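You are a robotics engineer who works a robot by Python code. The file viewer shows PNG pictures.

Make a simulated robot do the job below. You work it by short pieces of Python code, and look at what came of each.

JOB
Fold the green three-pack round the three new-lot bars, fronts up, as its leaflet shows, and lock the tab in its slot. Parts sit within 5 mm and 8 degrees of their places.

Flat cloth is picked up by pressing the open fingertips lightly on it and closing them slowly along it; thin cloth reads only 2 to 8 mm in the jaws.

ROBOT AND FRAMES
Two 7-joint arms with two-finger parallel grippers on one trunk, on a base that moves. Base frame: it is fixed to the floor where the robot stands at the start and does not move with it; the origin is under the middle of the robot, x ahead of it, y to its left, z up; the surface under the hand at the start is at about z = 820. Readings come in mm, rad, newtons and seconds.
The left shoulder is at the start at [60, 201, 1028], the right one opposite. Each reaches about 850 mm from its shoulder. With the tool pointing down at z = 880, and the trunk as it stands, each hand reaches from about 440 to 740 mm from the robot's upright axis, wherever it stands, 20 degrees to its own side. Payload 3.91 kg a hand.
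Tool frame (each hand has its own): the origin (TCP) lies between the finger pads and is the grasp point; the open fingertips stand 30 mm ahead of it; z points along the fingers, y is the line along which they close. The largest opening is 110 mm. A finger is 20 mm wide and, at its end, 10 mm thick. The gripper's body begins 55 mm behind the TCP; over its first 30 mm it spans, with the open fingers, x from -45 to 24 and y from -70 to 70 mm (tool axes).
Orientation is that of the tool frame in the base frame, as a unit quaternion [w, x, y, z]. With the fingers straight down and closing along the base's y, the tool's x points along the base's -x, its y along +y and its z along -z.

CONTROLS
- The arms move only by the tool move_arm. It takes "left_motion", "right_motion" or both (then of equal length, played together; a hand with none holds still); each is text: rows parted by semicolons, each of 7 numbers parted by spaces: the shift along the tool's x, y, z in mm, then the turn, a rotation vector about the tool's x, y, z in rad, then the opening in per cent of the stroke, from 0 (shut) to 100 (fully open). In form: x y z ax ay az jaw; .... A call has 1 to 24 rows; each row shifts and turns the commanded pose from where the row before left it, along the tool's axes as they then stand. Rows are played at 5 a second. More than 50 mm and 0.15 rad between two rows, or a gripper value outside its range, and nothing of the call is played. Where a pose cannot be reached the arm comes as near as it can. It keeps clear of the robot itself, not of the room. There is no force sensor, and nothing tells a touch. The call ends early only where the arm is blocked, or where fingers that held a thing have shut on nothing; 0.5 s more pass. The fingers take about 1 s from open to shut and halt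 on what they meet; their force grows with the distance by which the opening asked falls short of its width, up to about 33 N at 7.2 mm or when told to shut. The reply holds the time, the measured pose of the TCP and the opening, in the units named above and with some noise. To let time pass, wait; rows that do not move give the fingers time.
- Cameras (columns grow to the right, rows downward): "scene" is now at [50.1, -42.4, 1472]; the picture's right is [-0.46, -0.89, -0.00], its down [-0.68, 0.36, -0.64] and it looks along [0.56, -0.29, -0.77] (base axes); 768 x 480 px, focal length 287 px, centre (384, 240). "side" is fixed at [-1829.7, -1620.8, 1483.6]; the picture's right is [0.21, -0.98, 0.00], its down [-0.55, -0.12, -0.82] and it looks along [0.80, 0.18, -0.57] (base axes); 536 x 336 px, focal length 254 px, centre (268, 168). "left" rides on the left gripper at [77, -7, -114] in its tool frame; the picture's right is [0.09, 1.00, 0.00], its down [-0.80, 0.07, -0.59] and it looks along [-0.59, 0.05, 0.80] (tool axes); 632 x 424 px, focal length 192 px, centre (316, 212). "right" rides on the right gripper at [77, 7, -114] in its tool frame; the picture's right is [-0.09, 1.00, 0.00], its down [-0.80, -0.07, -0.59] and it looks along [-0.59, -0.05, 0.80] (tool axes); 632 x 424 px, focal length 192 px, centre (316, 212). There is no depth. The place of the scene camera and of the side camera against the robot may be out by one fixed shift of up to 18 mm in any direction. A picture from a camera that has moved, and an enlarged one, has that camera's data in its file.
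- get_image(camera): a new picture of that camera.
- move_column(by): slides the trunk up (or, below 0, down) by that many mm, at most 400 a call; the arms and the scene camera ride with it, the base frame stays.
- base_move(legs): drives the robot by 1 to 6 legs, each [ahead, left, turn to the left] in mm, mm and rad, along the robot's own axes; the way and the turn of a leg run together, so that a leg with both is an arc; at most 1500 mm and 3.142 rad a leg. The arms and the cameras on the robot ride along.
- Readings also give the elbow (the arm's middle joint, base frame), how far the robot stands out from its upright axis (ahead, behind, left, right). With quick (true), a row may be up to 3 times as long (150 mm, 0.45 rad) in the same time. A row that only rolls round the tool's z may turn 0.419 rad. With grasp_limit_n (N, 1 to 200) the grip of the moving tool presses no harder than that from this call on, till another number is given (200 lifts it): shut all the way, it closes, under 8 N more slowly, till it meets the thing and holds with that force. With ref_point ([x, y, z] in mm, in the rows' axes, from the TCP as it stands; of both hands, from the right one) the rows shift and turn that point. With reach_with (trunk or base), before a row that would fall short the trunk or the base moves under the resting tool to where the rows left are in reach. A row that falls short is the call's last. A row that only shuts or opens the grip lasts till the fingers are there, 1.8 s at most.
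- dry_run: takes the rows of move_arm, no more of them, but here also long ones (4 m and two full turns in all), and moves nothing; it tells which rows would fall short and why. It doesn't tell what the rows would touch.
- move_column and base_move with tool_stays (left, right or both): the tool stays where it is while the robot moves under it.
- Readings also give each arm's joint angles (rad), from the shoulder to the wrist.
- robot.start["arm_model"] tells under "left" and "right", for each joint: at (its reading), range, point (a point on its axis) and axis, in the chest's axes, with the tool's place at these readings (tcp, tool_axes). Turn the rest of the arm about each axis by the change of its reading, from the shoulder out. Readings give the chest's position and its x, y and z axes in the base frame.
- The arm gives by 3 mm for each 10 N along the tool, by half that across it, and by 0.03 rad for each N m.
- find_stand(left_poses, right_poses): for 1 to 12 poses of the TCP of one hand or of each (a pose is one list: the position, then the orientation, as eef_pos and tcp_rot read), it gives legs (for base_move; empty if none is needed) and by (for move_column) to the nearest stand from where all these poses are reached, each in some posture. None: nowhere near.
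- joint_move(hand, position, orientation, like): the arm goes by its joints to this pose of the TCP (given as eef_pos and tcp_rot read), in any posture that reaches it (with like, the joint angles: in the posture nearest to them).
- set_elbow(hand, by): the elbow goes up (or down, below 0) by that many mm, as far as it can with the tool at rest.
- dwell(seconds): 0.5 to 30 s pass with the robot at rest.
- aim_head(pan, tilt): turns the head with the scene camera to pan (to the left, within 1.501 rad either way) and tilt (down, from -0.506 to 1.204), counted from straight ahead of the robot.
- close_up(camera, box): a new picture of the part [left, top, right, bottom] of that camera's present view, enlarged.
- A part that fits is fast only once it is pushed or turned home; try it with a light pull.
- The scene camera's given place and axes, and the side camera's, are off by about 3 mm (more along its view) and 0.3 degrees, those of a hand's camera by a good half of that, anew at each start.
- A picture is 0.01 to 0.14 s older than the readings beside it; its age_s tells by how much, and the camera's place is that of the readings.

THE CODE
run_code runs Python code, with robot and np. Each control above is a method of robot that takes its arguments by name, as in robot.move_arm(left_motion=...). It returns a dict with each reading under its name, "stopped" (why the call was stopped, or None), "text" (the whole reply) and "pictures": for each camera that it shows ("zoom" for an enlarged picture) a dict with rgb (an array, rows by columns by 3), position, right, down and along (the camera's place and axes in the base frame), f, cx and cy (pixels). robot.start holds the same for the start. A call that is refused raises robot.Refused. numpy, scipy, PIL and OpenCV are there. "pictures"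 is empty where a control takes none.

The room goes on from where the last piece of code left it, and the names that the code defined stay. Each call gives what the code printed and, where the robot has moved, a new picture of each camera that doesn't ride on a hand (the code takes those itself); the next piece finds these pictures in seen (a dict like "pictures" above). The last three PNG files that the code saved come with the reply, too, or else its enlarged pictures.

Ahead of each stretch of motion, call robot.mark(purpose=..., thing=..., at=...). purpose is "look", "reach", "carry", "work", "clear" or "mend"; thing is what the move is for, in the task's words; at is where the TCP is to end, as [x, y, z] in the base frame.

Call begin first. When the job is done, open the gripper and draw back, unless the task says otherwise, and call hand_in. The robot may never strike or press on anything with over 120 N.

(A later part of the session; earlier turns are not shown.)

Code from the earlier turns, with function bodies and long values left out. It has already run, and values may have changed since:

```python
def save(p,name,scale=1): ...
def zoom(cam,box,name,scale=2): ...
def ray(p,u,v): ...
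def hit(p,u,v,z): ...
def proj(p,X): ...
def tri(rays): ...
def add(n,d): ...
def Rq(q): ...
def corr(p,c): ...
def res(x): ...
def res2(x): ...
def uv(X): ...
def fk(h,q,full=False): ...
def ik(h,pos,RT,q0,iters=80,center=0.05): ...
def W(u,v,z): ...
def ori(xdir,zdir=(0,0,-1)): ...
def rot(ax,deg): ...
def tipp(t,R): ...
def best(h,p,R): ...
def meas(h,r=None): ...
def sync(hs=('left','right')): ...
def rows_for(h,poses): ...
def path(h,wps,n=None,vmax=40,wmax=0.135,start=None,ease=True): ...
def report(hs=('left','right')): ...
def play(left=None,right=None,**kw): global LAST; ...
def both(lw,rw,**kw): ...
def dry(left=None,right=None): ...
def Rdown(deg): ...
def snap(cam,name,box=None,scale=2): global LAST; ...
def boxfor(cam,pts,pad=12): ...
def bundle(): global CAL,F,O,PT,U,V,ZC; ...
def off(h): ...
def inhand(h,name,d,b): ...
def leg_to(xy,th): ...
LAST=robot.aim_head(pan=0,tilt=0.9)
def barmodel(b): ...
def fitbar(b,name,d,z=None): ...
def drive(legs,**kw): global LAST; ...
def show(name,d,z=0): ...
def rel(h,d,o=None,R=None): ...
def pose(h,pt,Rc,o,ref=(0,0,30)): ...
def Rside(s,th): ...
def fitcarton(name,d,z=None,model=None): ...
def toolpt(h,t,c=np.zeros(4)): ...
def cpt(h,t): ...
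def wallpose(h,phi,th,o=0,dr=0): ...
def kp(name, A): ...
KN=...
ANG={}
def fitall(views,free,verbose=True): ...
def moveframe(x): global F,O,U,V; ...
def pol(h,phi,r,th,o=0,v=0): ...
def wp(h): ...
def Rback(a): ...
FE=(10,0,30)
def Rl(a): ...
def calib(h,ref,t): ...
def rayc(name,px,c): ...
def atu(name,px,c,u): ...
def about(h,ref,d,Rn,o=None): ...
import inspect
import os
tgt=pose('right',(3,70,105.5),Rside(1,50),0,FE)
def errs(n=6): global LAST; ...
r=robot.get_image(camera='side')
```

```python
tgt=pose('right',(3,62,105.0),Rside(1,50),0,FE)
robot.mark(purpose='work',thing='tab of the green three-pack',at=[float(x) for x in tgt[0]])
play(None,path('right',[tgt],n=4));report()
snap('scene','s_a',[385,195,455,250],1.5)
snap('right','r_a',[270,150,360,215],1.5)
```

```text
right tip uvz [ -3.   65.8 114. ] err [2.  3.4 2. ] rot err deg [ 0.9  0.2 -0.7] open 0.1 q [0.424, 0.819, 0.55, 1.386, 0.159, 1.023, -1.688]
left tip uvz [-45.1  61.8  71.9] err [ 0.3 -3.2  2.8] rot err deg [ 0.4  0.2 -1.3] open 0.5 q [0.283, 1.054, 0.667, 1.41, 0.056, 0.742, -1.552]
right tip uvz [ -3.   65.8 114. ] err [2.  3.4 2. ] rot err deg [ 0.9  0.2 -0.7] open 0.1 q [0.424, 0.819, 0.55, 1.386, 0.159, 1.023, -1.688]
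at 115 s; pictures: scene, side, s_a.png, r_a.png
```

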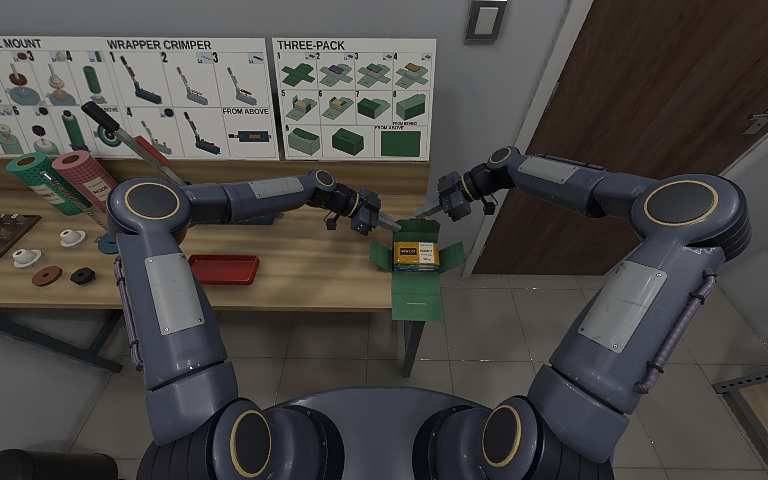

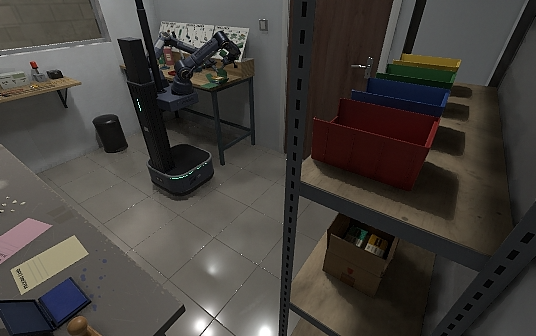

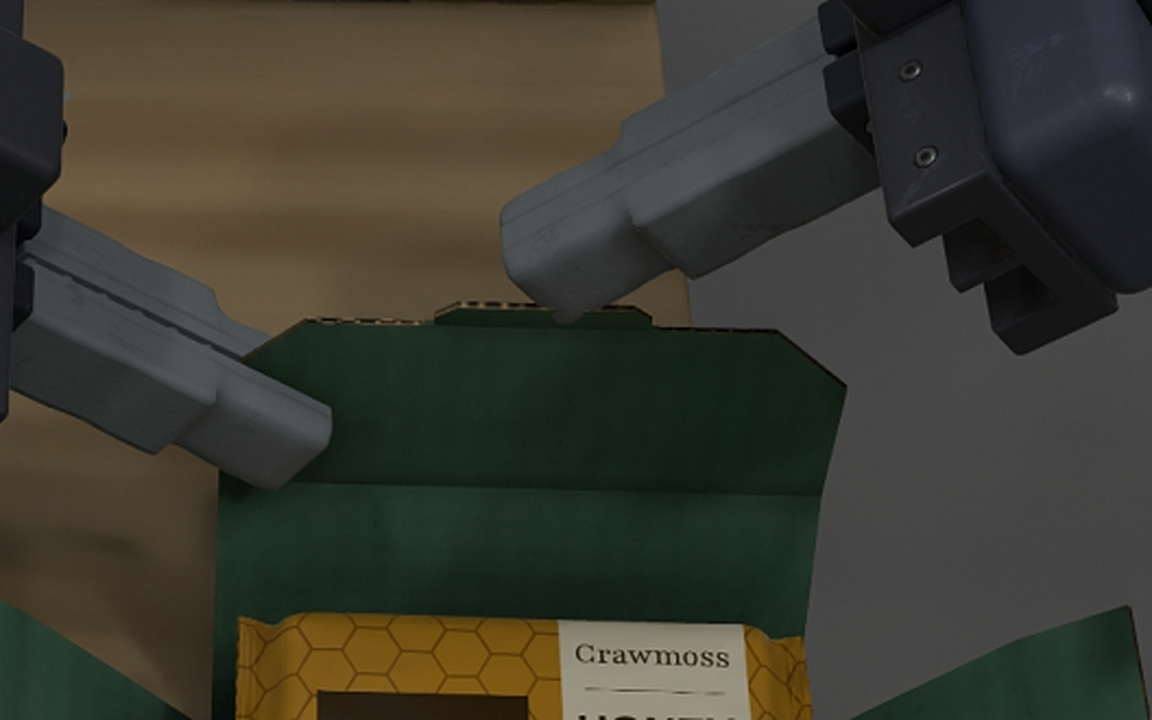

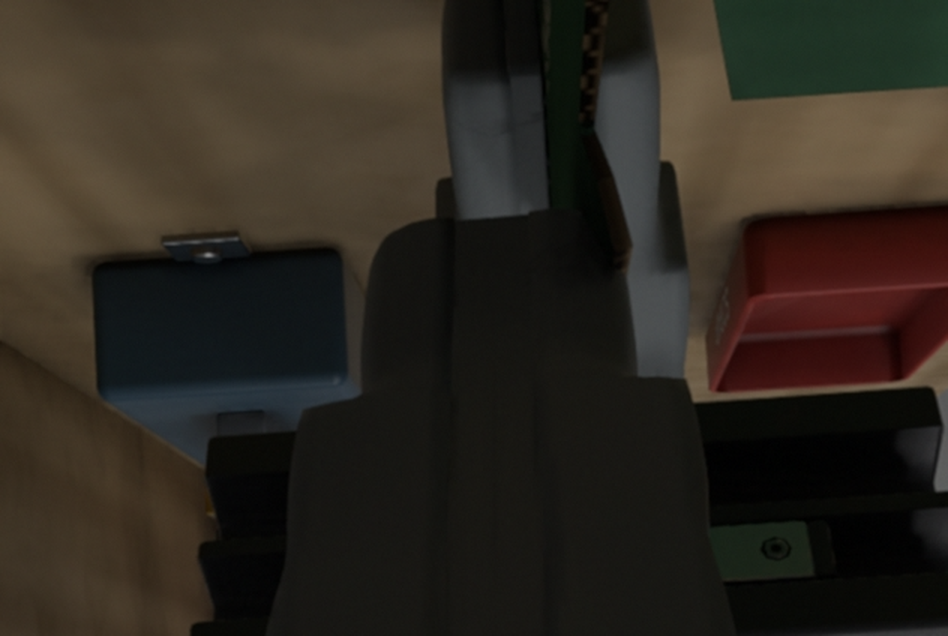

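```python
c=np.zeros(4)
print(atu('r_a',(590,135),c,21.2),atu('r_a',(623,243),c,21.2),atu('r_a',(620,268),c,16.8))
print('lid top at u=45', atu('r_a',(600,0),c,45))
print(toolpt('right',(10,10,30)),toolpt('right',(10,-10,30)))
for px in [(435,324),(652,327),(461,303),(635,308),(567,324)]:
    o,d=rayc('s_a',px,c);print(px,o.round(0),d.round(3))
print(tri([rayc('s_a',(652,327),c),rayc('r_a',(590,135),c)]))
print(tri([rayc('s_a',(635,308),c),rayc('r_a',(620,268),c)]))
print(tri([rayc('s_a',(651,317),c),rayc('r_a',(623,243),c)]))
snap('right','r_b',[305,145,350,185],1.5)
snap('scene','s_b',[405,208,430,224],1.5)
```

```text
[ 21.2  58.9 106.1] [ 21.2  57.  114.3] [ 16.8  57.2 115. ]
lid top at u=45 [ 45.   57.9 105.2]
[  3.3  55.9 106.1] [  3.5  75.9 106.4]
(435, 324) [ -86. -434.  644.] [ 0.1  0.7 -0.7]
(652, 327) [ -86. -434.  644.] [ 0.1  0.7 -0.7]
(461, 303) [ -86. -434.  644.] [ 0.1  0.7 -0.7]
(635, 308) [ -86. -434.  644.] [ 0.1  0.7 -0.7]
(567, 324) [ -86. -434.  644.] [ 0.1  0.7 -0.7]
(array([ 21.2,  58.7, 105.9]), [np.float64(0.2546078276378937), np.float64(0.2546078276378531)])
(array([ 16.7,  56.6, 114.5]), [np.float64(0.8205549680707153), np.float64(0.8205549680707293)])
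(array([ 19.8,  56. , 113.1]), [np.float64(1.2091308929509976), np.float64(1.2091308929509763)])
at 115 s; pictures: r_b.png, s_b.png
```

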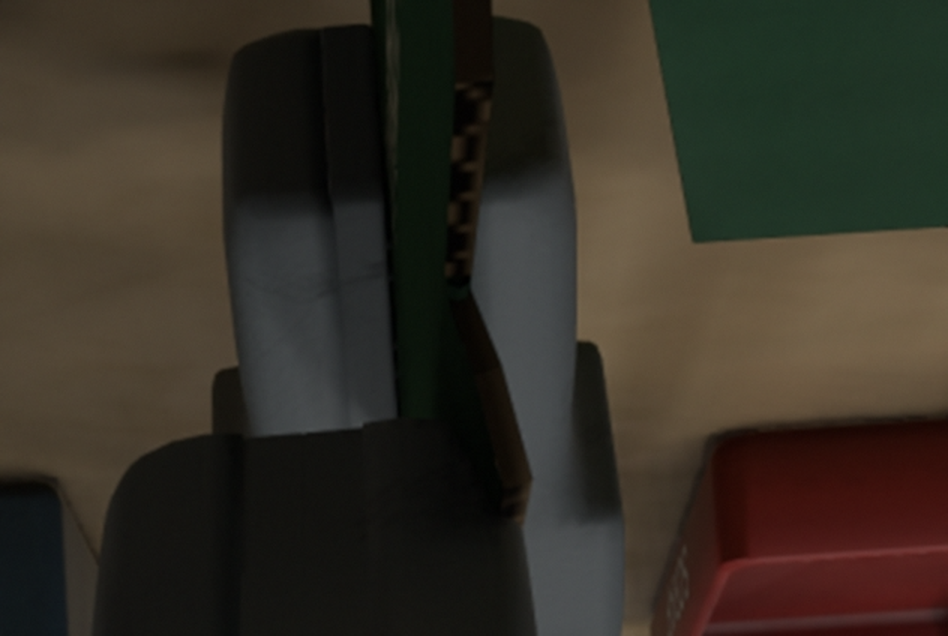

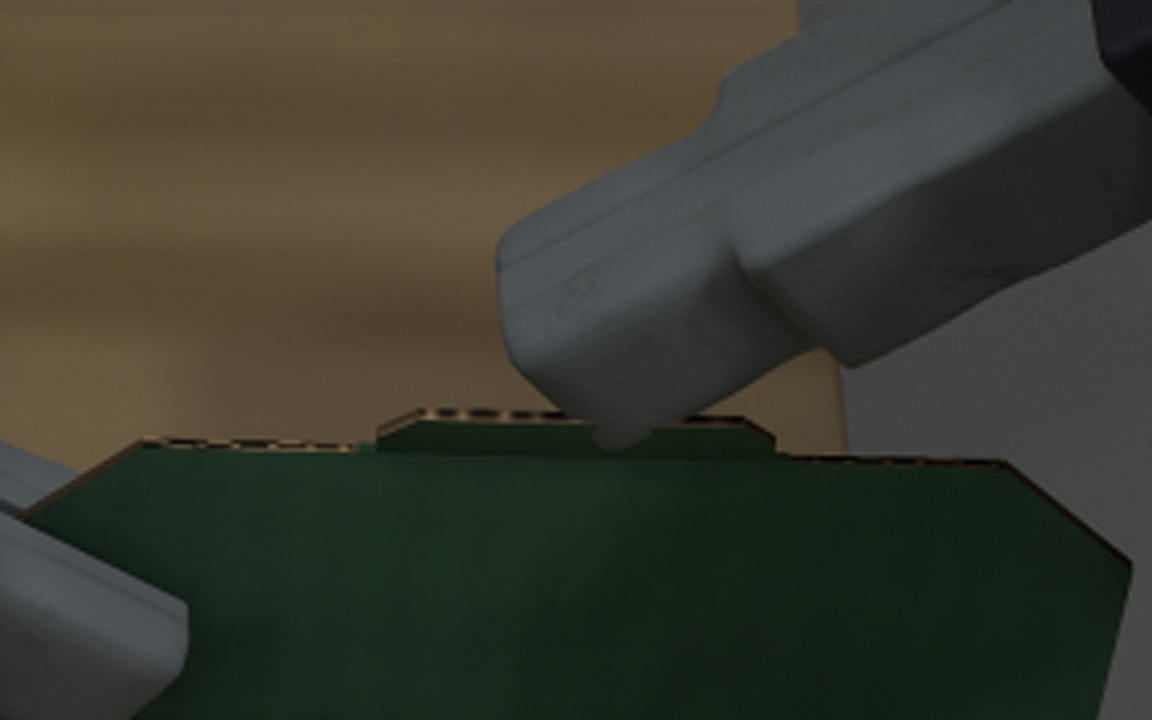

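```python
Rr=Rside(1,50)
wps=[pose('right',(3,66,108.5),Rr,0,FE),pose('right',(3,66,109.5),Rr,0,FE),pose('right',(3,62,108.5),Rr,0,FE)]
robot.mark(purpose='work',thing='tab of the green three-pack',at=[float(x) for x in wps[-1][0]])
play(None,path('right',wps,n=6));report()
snap('right','r_b',[300,145,360,195],1.5)
snap('scene','s_b',[400,205,440,230],1.5)
```

```text
right tip uvz [ -3.7  62.7 115.8] err [1.3 0.7 0.3] rot err deg [ 0.4  0.4 -0.2] open 0.1 q [0.422, 0.812, 0.552, 1.388, 0.161, 1.038, -1.682]
left tip uvz [-46.4  65.6  69.1] err [-1.   0.2  0.1] rot err deg [ 0.2  0.3 -0.4] open 0.4 q [0.281, 1.056, 0.663, 1.405, 0.056, 0.738, -1.545]
right tip uvz [ -3.7  62.7 115.8] err [1.3 0.7 0.3] rot err deg [ 0.4  0.4 -0.2] open 0.1 q [0.422, 0.812, 0.552, 1.388, 0.161, 1.038, -1.682]
at 117 s; pictures: scene, side, r_b.png, s_b.png
```

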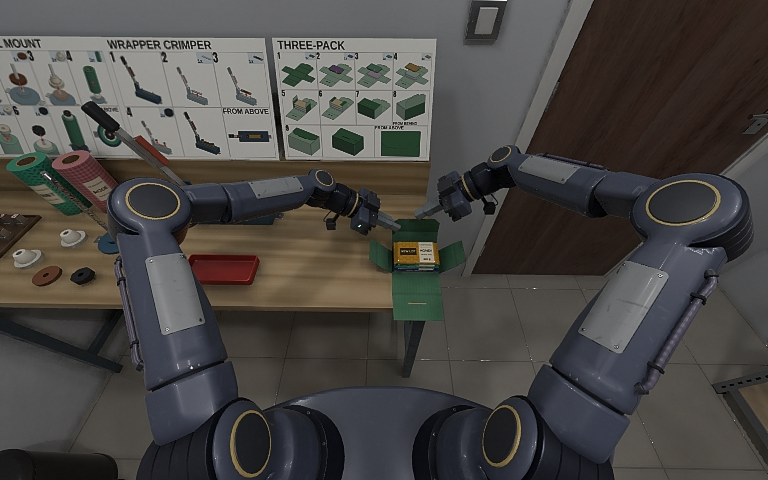

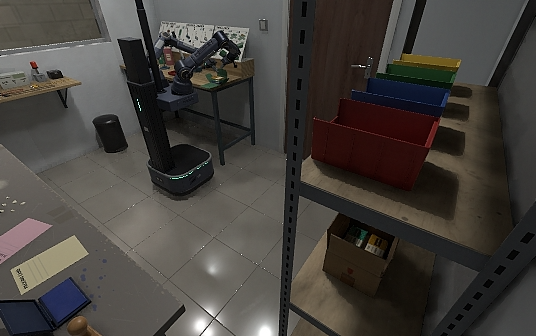

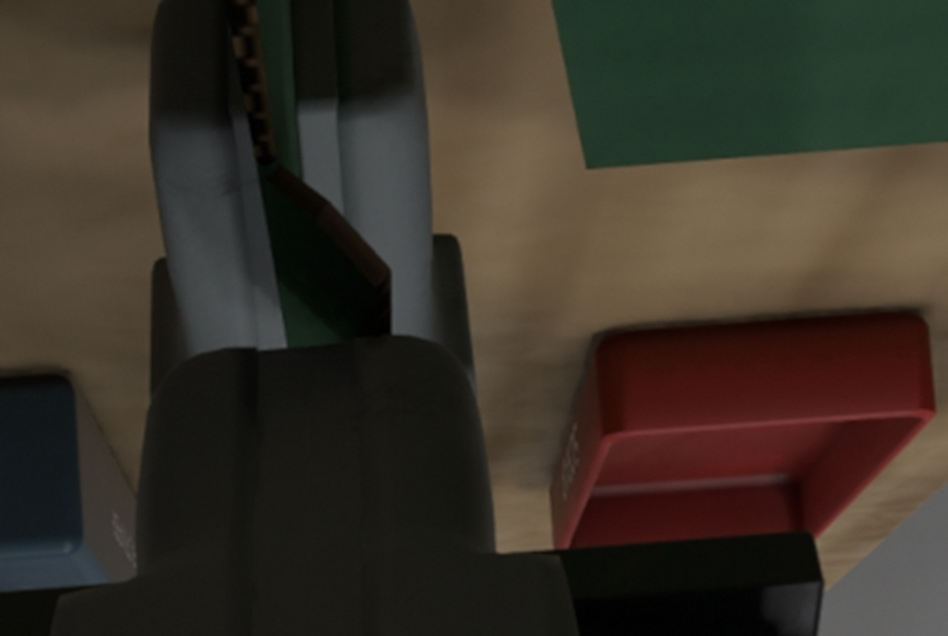

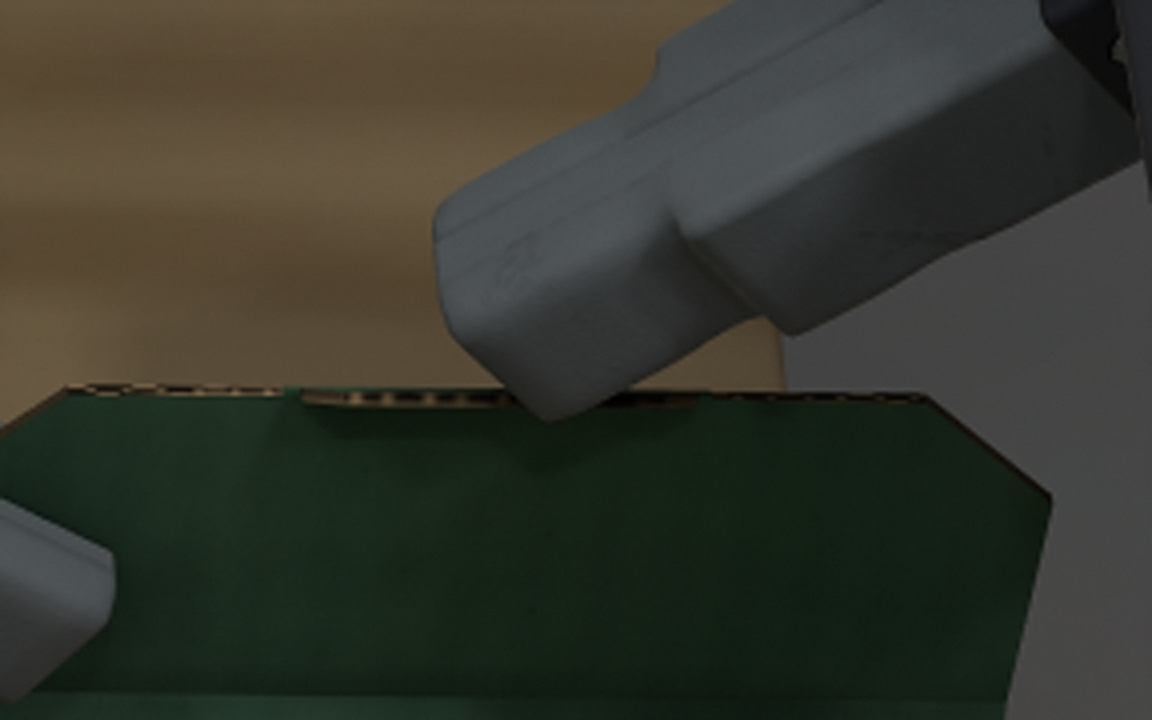

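```python
print(atu('r_b',(268,163),c,21.2),atu('r_b',(325,210),c,21.2),atu('r_b',(383,275),c,16.8))
print('finger ridge', atu('r_b',(215,350),c,3),atu('r_b',(410,337),c,3),atu('r_b',(150,400),c,3),atu('r_b',(470,380),c,3))
print(toolpt('right',(10,10,30)),toolpt('right',(10,-10,30)))
print(tri([rayc('s_b',(705,395),c),rayc('r_b',(268,163),c)]))
```

```text
[ 21.2  62.4 103.8] [ 21.2  59.4 106.7] [ 16.8  56.4 109.3]
finger ridge [  3.   67.4 109.2] [  3.   55.1 109.3] [  3.   71.7 112. ] [  3.   51.5 112.3]
[  2.6  52.7 108.1] [  2.7  72.7 108.2]
(array([ 20.8,  62.8, 104.1]), [np.float64(0.5963461859472162), np.float64(0.5963461859472937)])
at 117 s; pictures: none, as the robot has not moved
```

```python
wps=[pose('right',(3,53,107),Rr,0,FE),pose('right',(3,50,104),Rr,0,FE),pose('right',(3,49,100),Rr,0,FE)]
robot.mark(purpose='work',thing='tab of the green three-pack',at=[float(x) for x in wps[-1][0]])
play(None,path('right',wps,n=7));report()
snap('right','r_b',[285,145,360,205],1.5)
snap('scene','s_b',[400,205,440,230],1.5)
```

```text
right tip uvz [ -4.4  48.1 107.9] err [ 0.6 -0.8  0.9] rot err deg [ 0.3  0.3 -0. ] open 0.1 q [0.447, 0.796, 0.559, 1.454, 0.168, 0.998, -1.705]
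left tip uvz [-46.4  65.9  69. ] err [-1.   0.5 -0. ] rot err deg [ 0.1  0.3 -0.2] open 0.3 q [0.281, 1.054, 0.663, 1.407, 0.058, 0.735, -1.543]
right tip uvz [ -4.4  48.1 107.9] err [ 0.6 -0.8  0.9] rot err deg [ 0.3  0.3 -0. ] open 0.1 q [0.447, 0.796, 0.559, 1.454, 0.168, 0.998, -1.705]
at 118 s; pictures: scene, side, r_b.png, s_b.png
```

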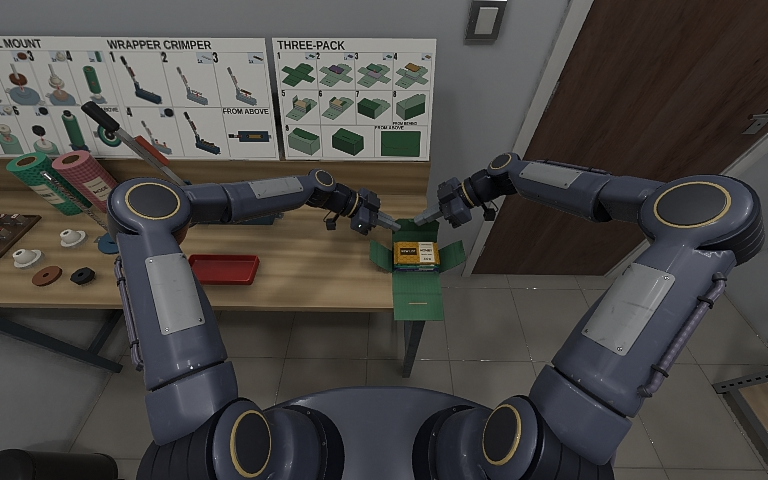

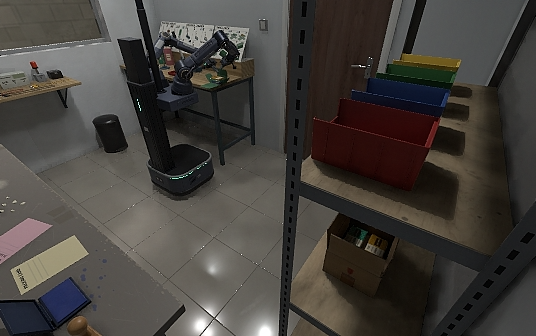

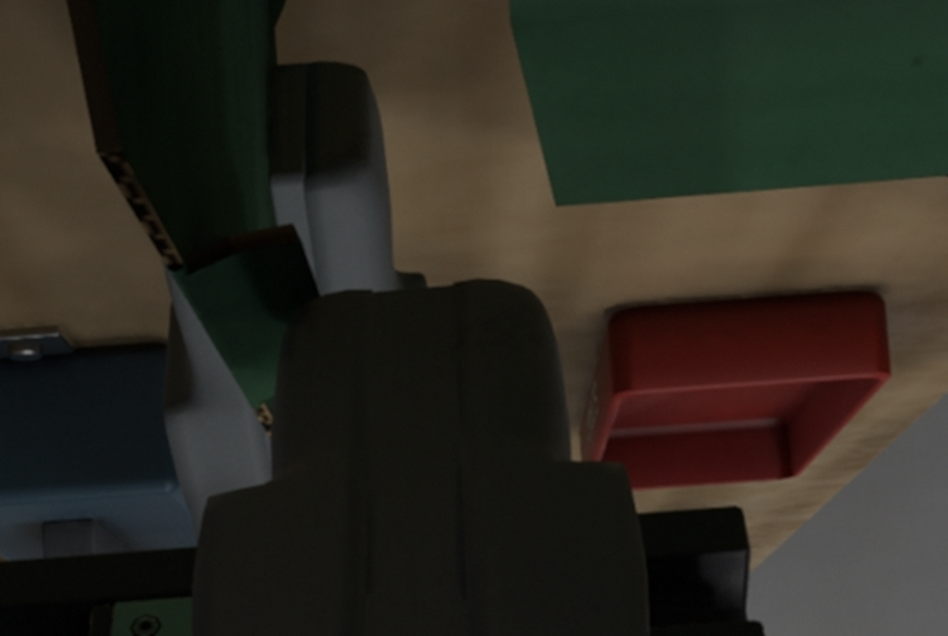

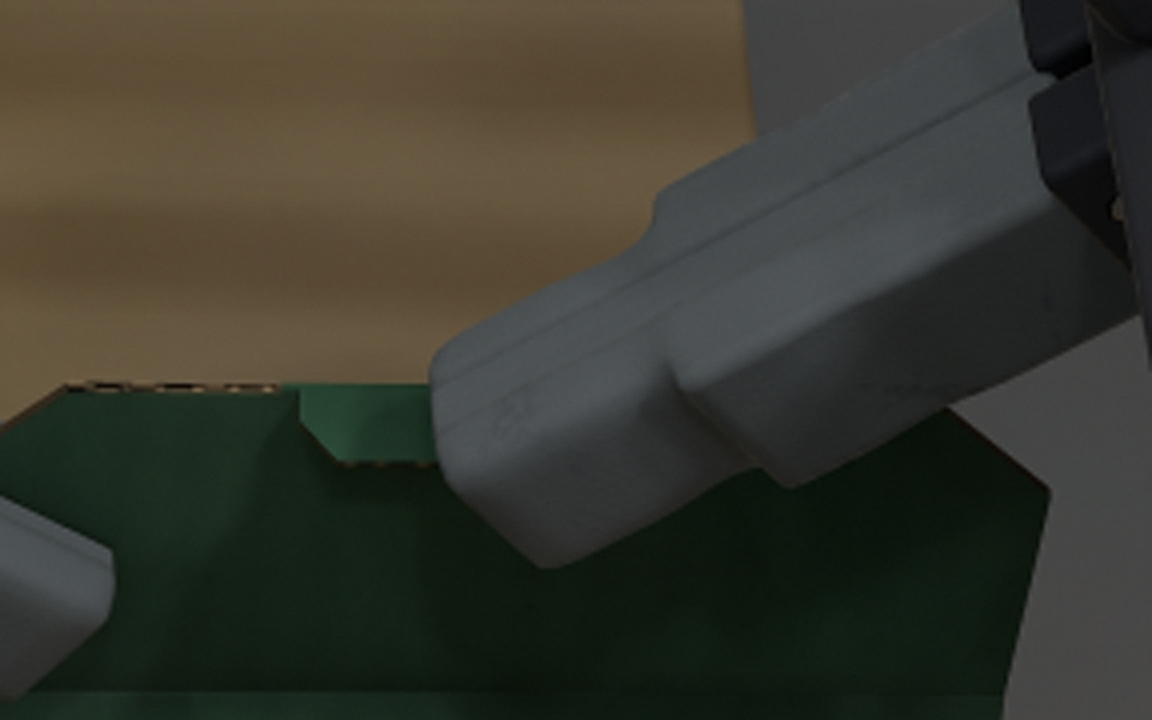

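```python
a=atu('r_b',(180,270),c,21.2);b=atu('r_b',(296,234),c,16.8);print(a,b,np.degrees(np.arctan2(a[1]-b[1],b[2]-a[2])))
print('finger ridge', atu('r_b',(330,294),c,3),atu('r_b',(282,340),c,3))
```

```text
[ 21.2  64.5 103.7] [ 16.8  57.  100.6] 112.58017493111896
finger ridge [  3.   56.  101.3] [  3.   59.9 104.5]
at 118 s; pictures: none, as the robot has not moved
```

```python
wps=[pose('right',(3,48.5,96.5),Rr,0,FE),pose('right',(3,49.2,94),Rr,0,FE)]
robot.mark(purpose='work',thing='tab of the green three-pack',at=[float(x) for x in wps[-1][0]])
play(None,path('right',wps,n=4));report()
snap('right','r_b',[285,145,360,205],1.5)
snap('scene','s_b',[400,205,440,230],1.5)
```

```text
right tip uvz [ -4.8  49.  101. ] err [ 0.2 -0.   0. ] rot err deg [ 0.1  0.3 -0. ] open 0.1 q [0.449, 0.81, 0.555, 1.454, 0.162, 0.991, -1.71]
left tip uvz [-45.1  65.9  70.5] err [0.2 0.4 1.4] rot err deg [-0.   0.2 -0.1] open 0.3 q [0.281, 1.056, 0.663, 1.403, 0.059, 0.735, -1.541]
right tip uvz [ -4.8  49.  101. ] err [ 0.2 -0.   0. ] rot err deg [ 0.1  0.3 -0. ] open 0.1 q [0.449, 0.81, 0.555, 1.454, 0.162, 0.991, -1.71]
at 120 s; pictures: scene, side, r_b.png, s_b.png
```

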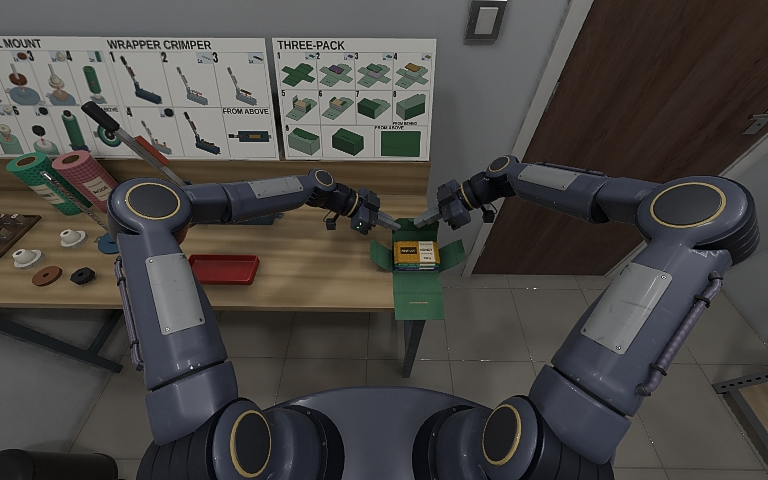

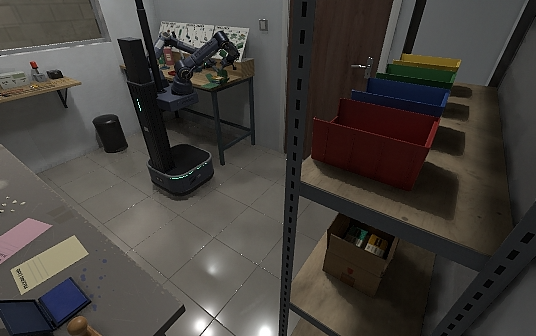

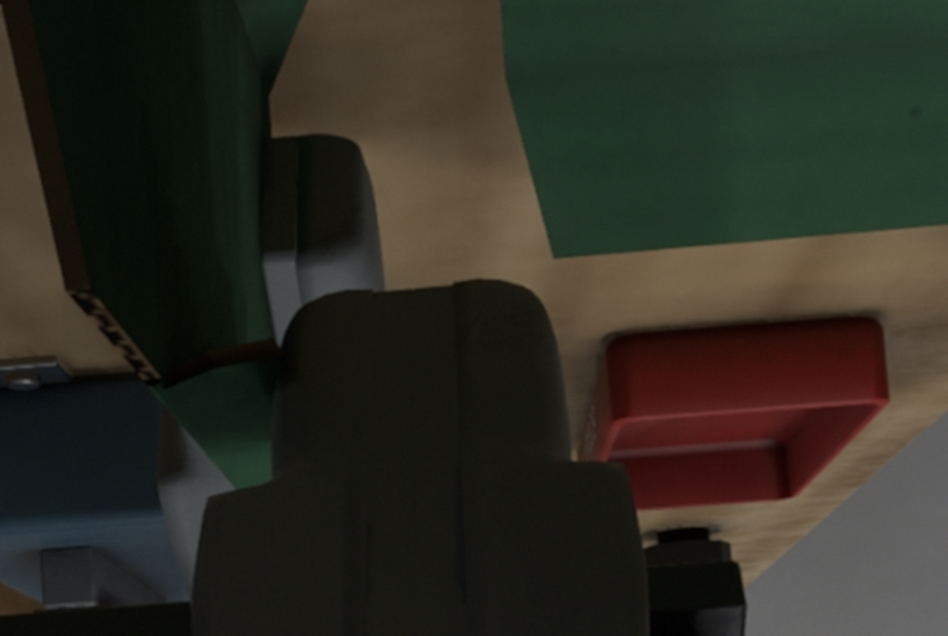

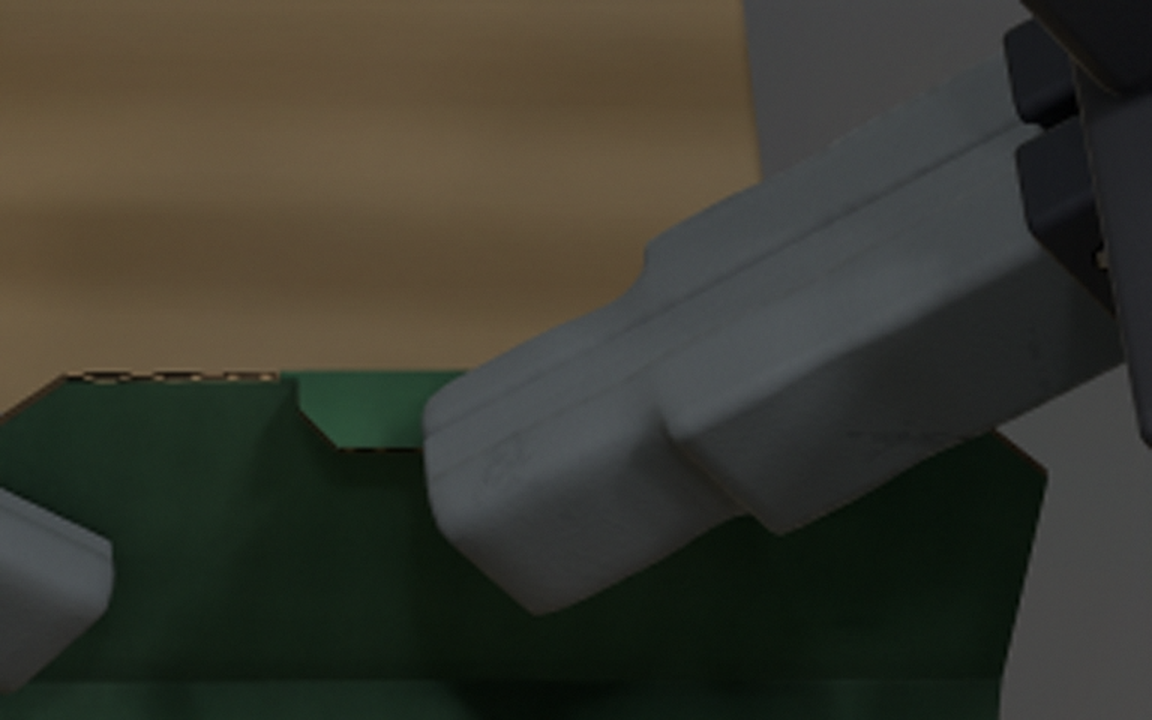

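```python
a=atu('r_b',(156,385),c,21.2);b=atu('r_b',(276,350),c,16.8);print(a,b,np.degrees(np.arctan2(a[1]-b[1],b[2]-a[2])))
print('finger', atu('r_b',(330,294),c,3),atu('r_b',(280,350),c,8), atu('r_b',(274,400),c,14))
snap('left','l_a',[230,120,400,240],1.5)
```

```text
[ 21.2  67.7 103.6] [ 16.8  60.  100.8] 109.77669056859469
finger [ 3.  57.  93.5] [ 8.  60.6 98.7] [ 14.   60.6 103.7]
at 120 s; pictures: l_a.png
```

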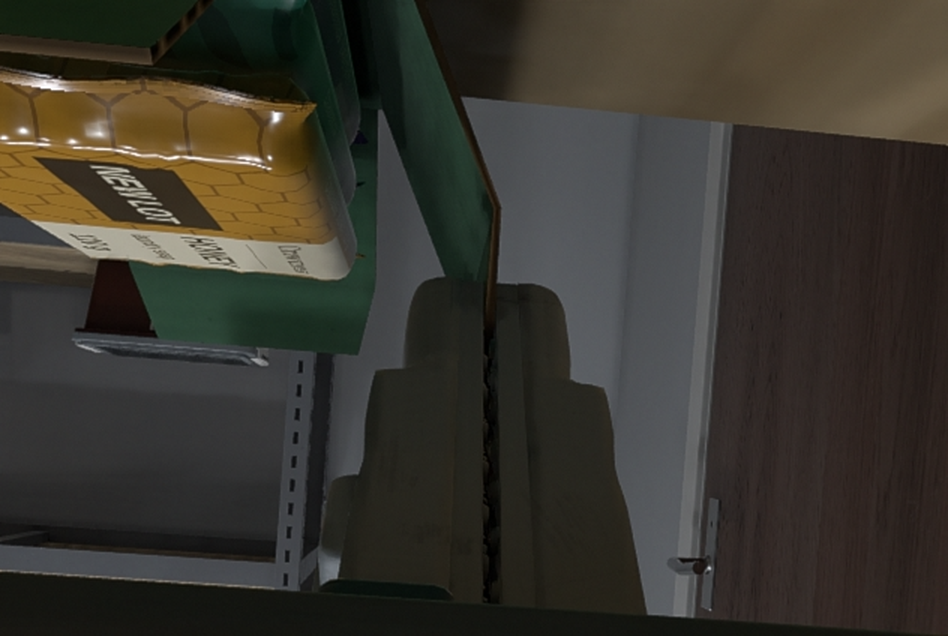

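```python
wps=[pose('right',(3,45,99),Rr,0,FE),pose('right',(3,46,112),Rr,0,FE)]
robot.mark(purpose='clear',thing='tab of the green three-pack',at=[float(x) for x in wps[-1][0]])
play(None,path('right',wps,n=4));report()
snap('right','r_b',[285,145,360,205],1.5)
snap('scene','s_b',[400,205,440,230],1.5)
```

```text
right tip uvz [ -4.1  46.6 118.8] err [ 0.9  0.7 -0.2] rot err deg [ 0.1  0.3 -0. ] open 0.1 q [0.447, 0.773, 0.564, 1.457, 0.171, 1.016, -1.691]
left tip uvz [-45.7  66.8  69.8] err [-0.4  1.4  0.7] rot err deg [ 0.   0.2 -0.2] open 0.3 q [0.281, 1.056, 0.663, 1.403, 0.059, 0.737, -1.541]
right tip uvz [ -4.1  46.6 118.8] err [ 0.9  0.7 -0.2] rot err deg [ 0.1  0.3 -0. ] open 0.1 q [0.447, 0.773, 0.564, 1.457, 0.171, 1.016, -1.691]
at 121 s; pictures: scene, side, r_b.png, s_b.png
```

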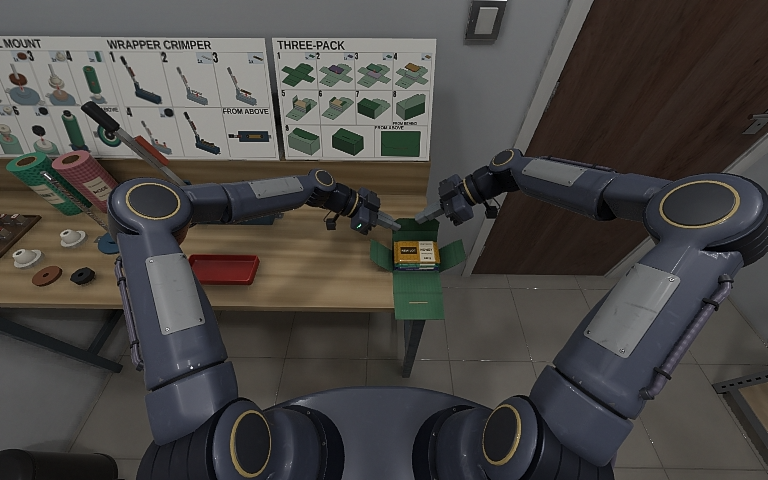

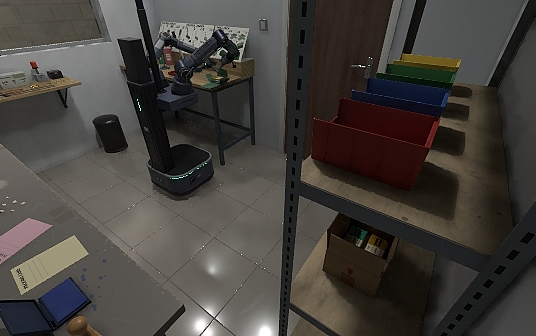

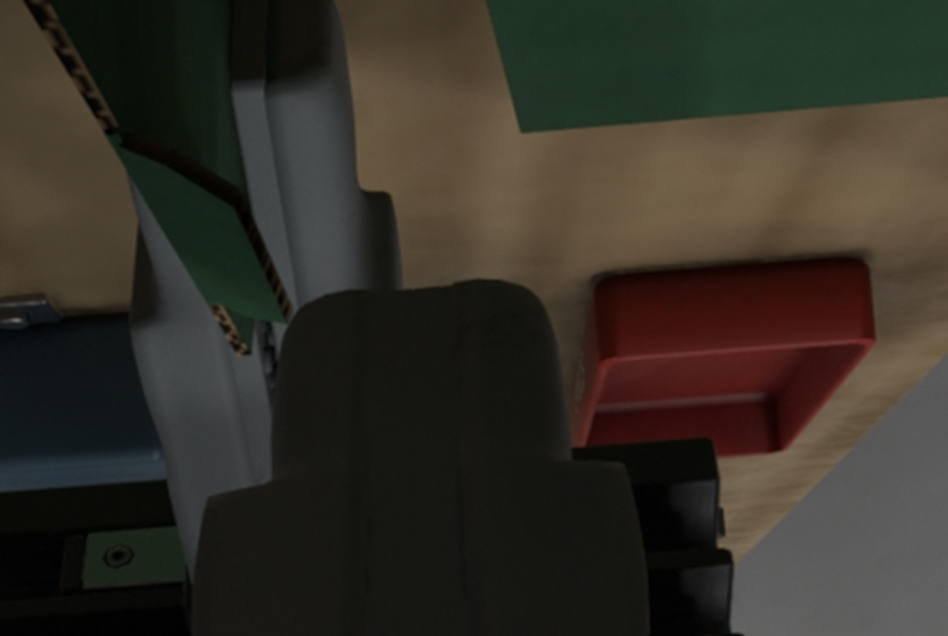

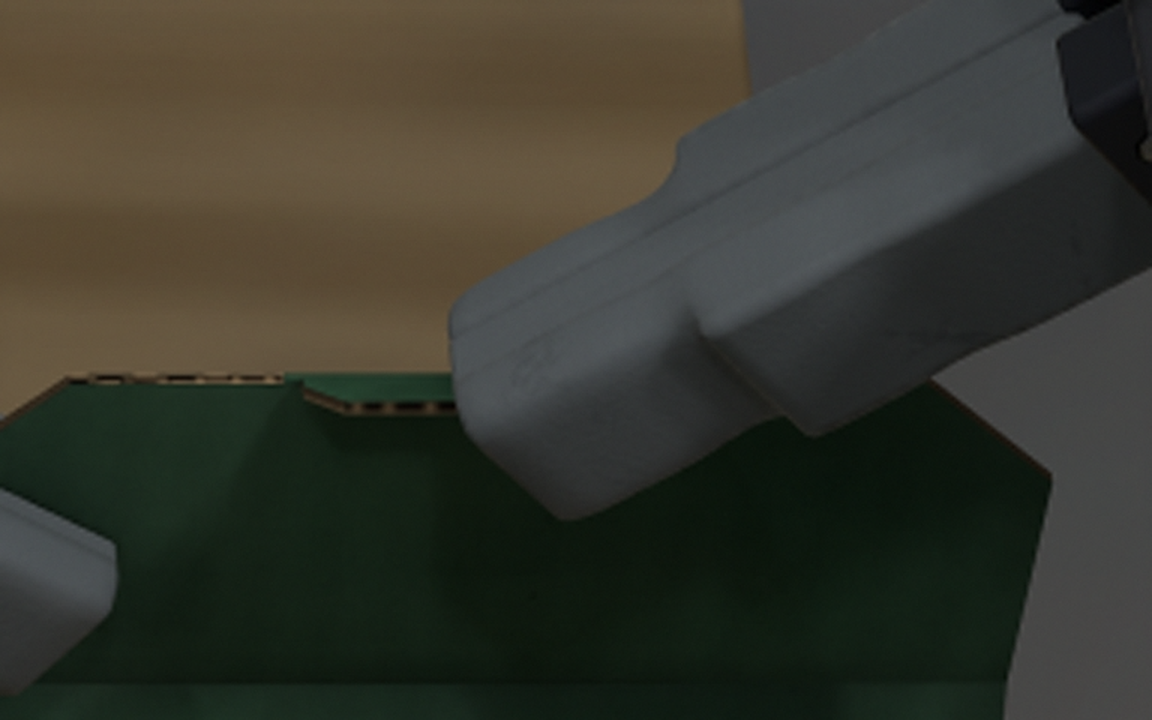

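```python
a=atu('r_b',(116,137),c,21.2);b=atu('r_b',(243,203),c,16.8);print(a,b,np.degrees(np.arctan2(a[1]-b[1],b[2]-a[2])),np.linalg.norm((a-b)[1:]))
snap('scene','leaf',[282,120,432,160],2)
snap('scene','leaf2',[284,122,330,158],1.5)
snap('scene','leaf3',[376,120,428,160],1.5)
```

```text
[ 21.2  66.2 104.9] [ 16.8  58.4 108.7] 63.762445873827986 8.709485066314707
at 121 s; pictures: leaf.png, leaf2.png, leaf3.png
```

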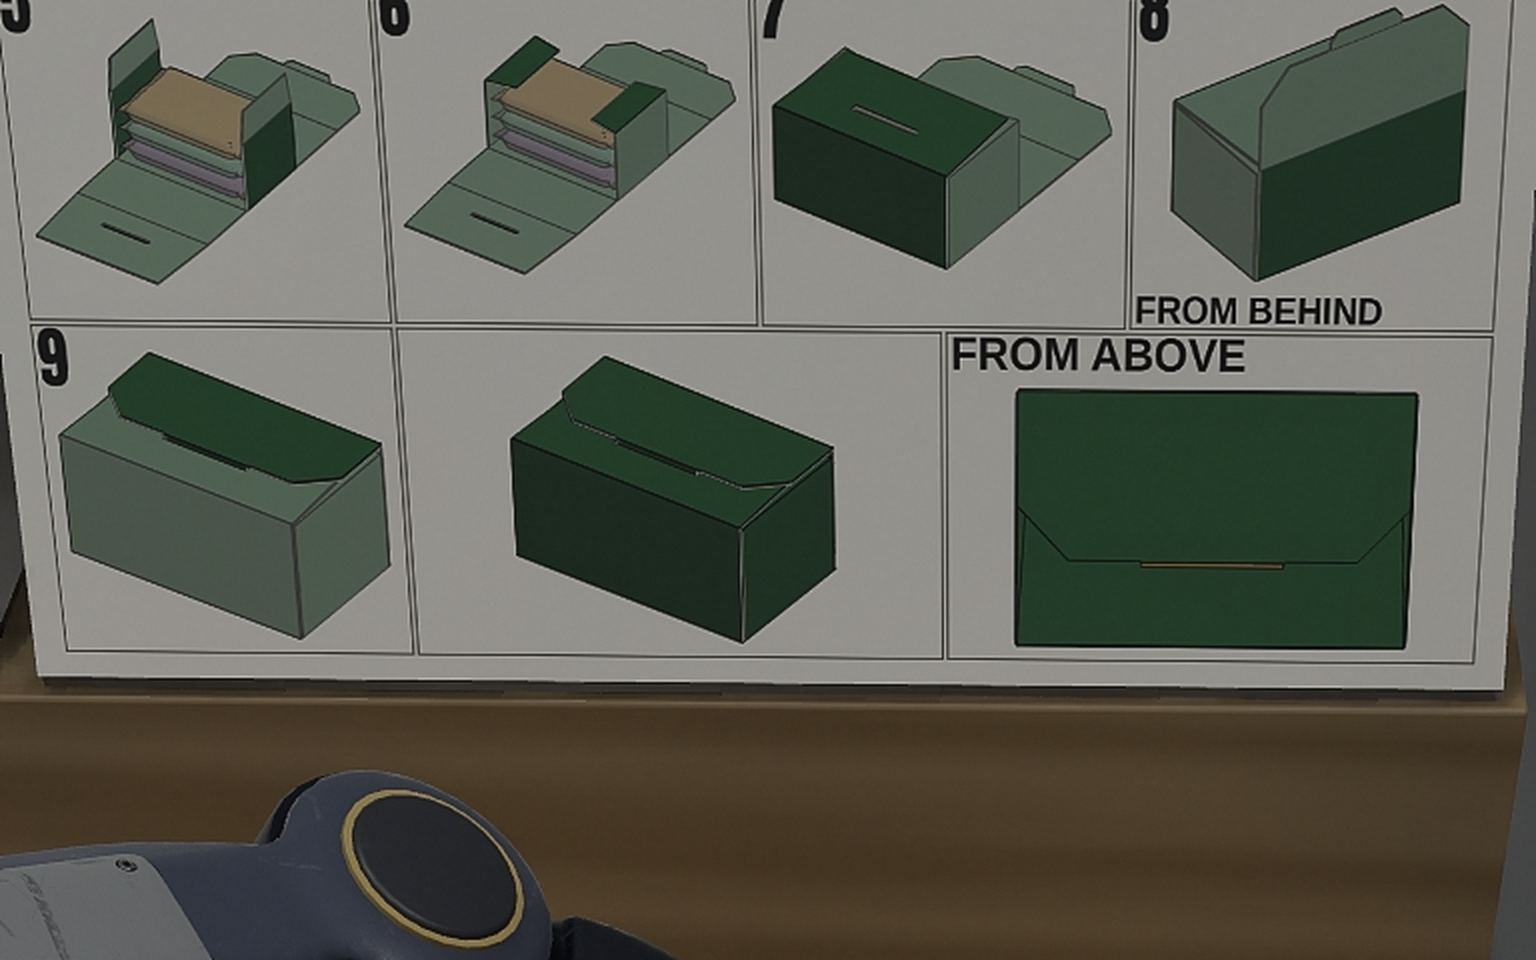

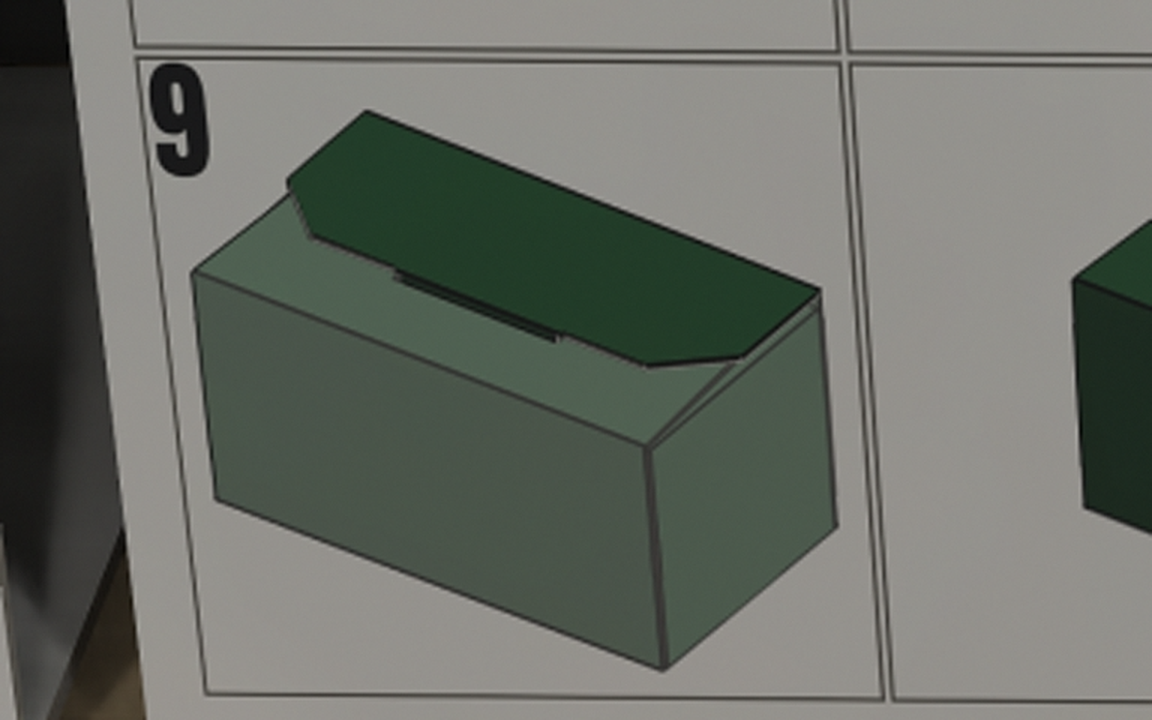

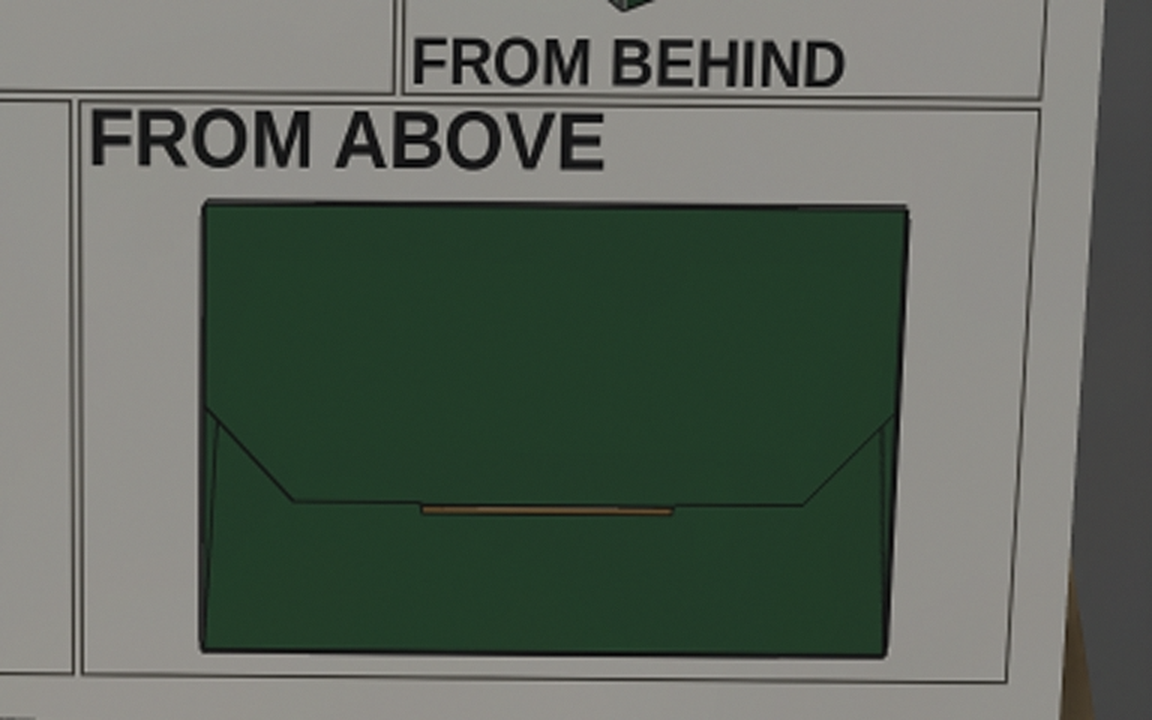

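```python
wps=[pose('right',(3,52,109),Rr,0,FE),pose('right',(3,52.3,103.5),Rr,0,FE),pose('right',(3,53.3,100),Rr,0,FE)]
robot.mark(purpose='work',thing='tab of the green three-pack',at=[float(x) for x in wps[-1][0]])
play(None,path('right',wps,n=7));report()
snap('right','r_b',[285,145,360,205],1.5)
snap('scene','s_b',[400,205,440,230],1.5)
```

```text
right tip uvz [ -4.5  53.3 107.2] err [0.5 0.1 0.2] rot err deg [ 0.1  0.3 -0. ] open 0.1 q [0.44, 0.806, 0.557, 1.433, 0.161, 1.011, -1.698]
left tip uvz [-47.2  66.7  70.7] err [-1.8  1.2  1.6] rot err deg [-0.   0.2 -0.1] open 0.3 q [0.283, 1.056, 0.663, 1.403, 0.059, 0.733, -1.541]
right tip uvz [ -4.5  53.3 107.2] err [0.5 0.1 0.2] rot err deg [ 0.1  0.3 -0. ] open 0.1 q [0.44, 0.806, 0.557, 1.433, 0.161, 1.011, -1.698]
at 123 s; pictures: scene, side, r_b.png, s_b.png
```

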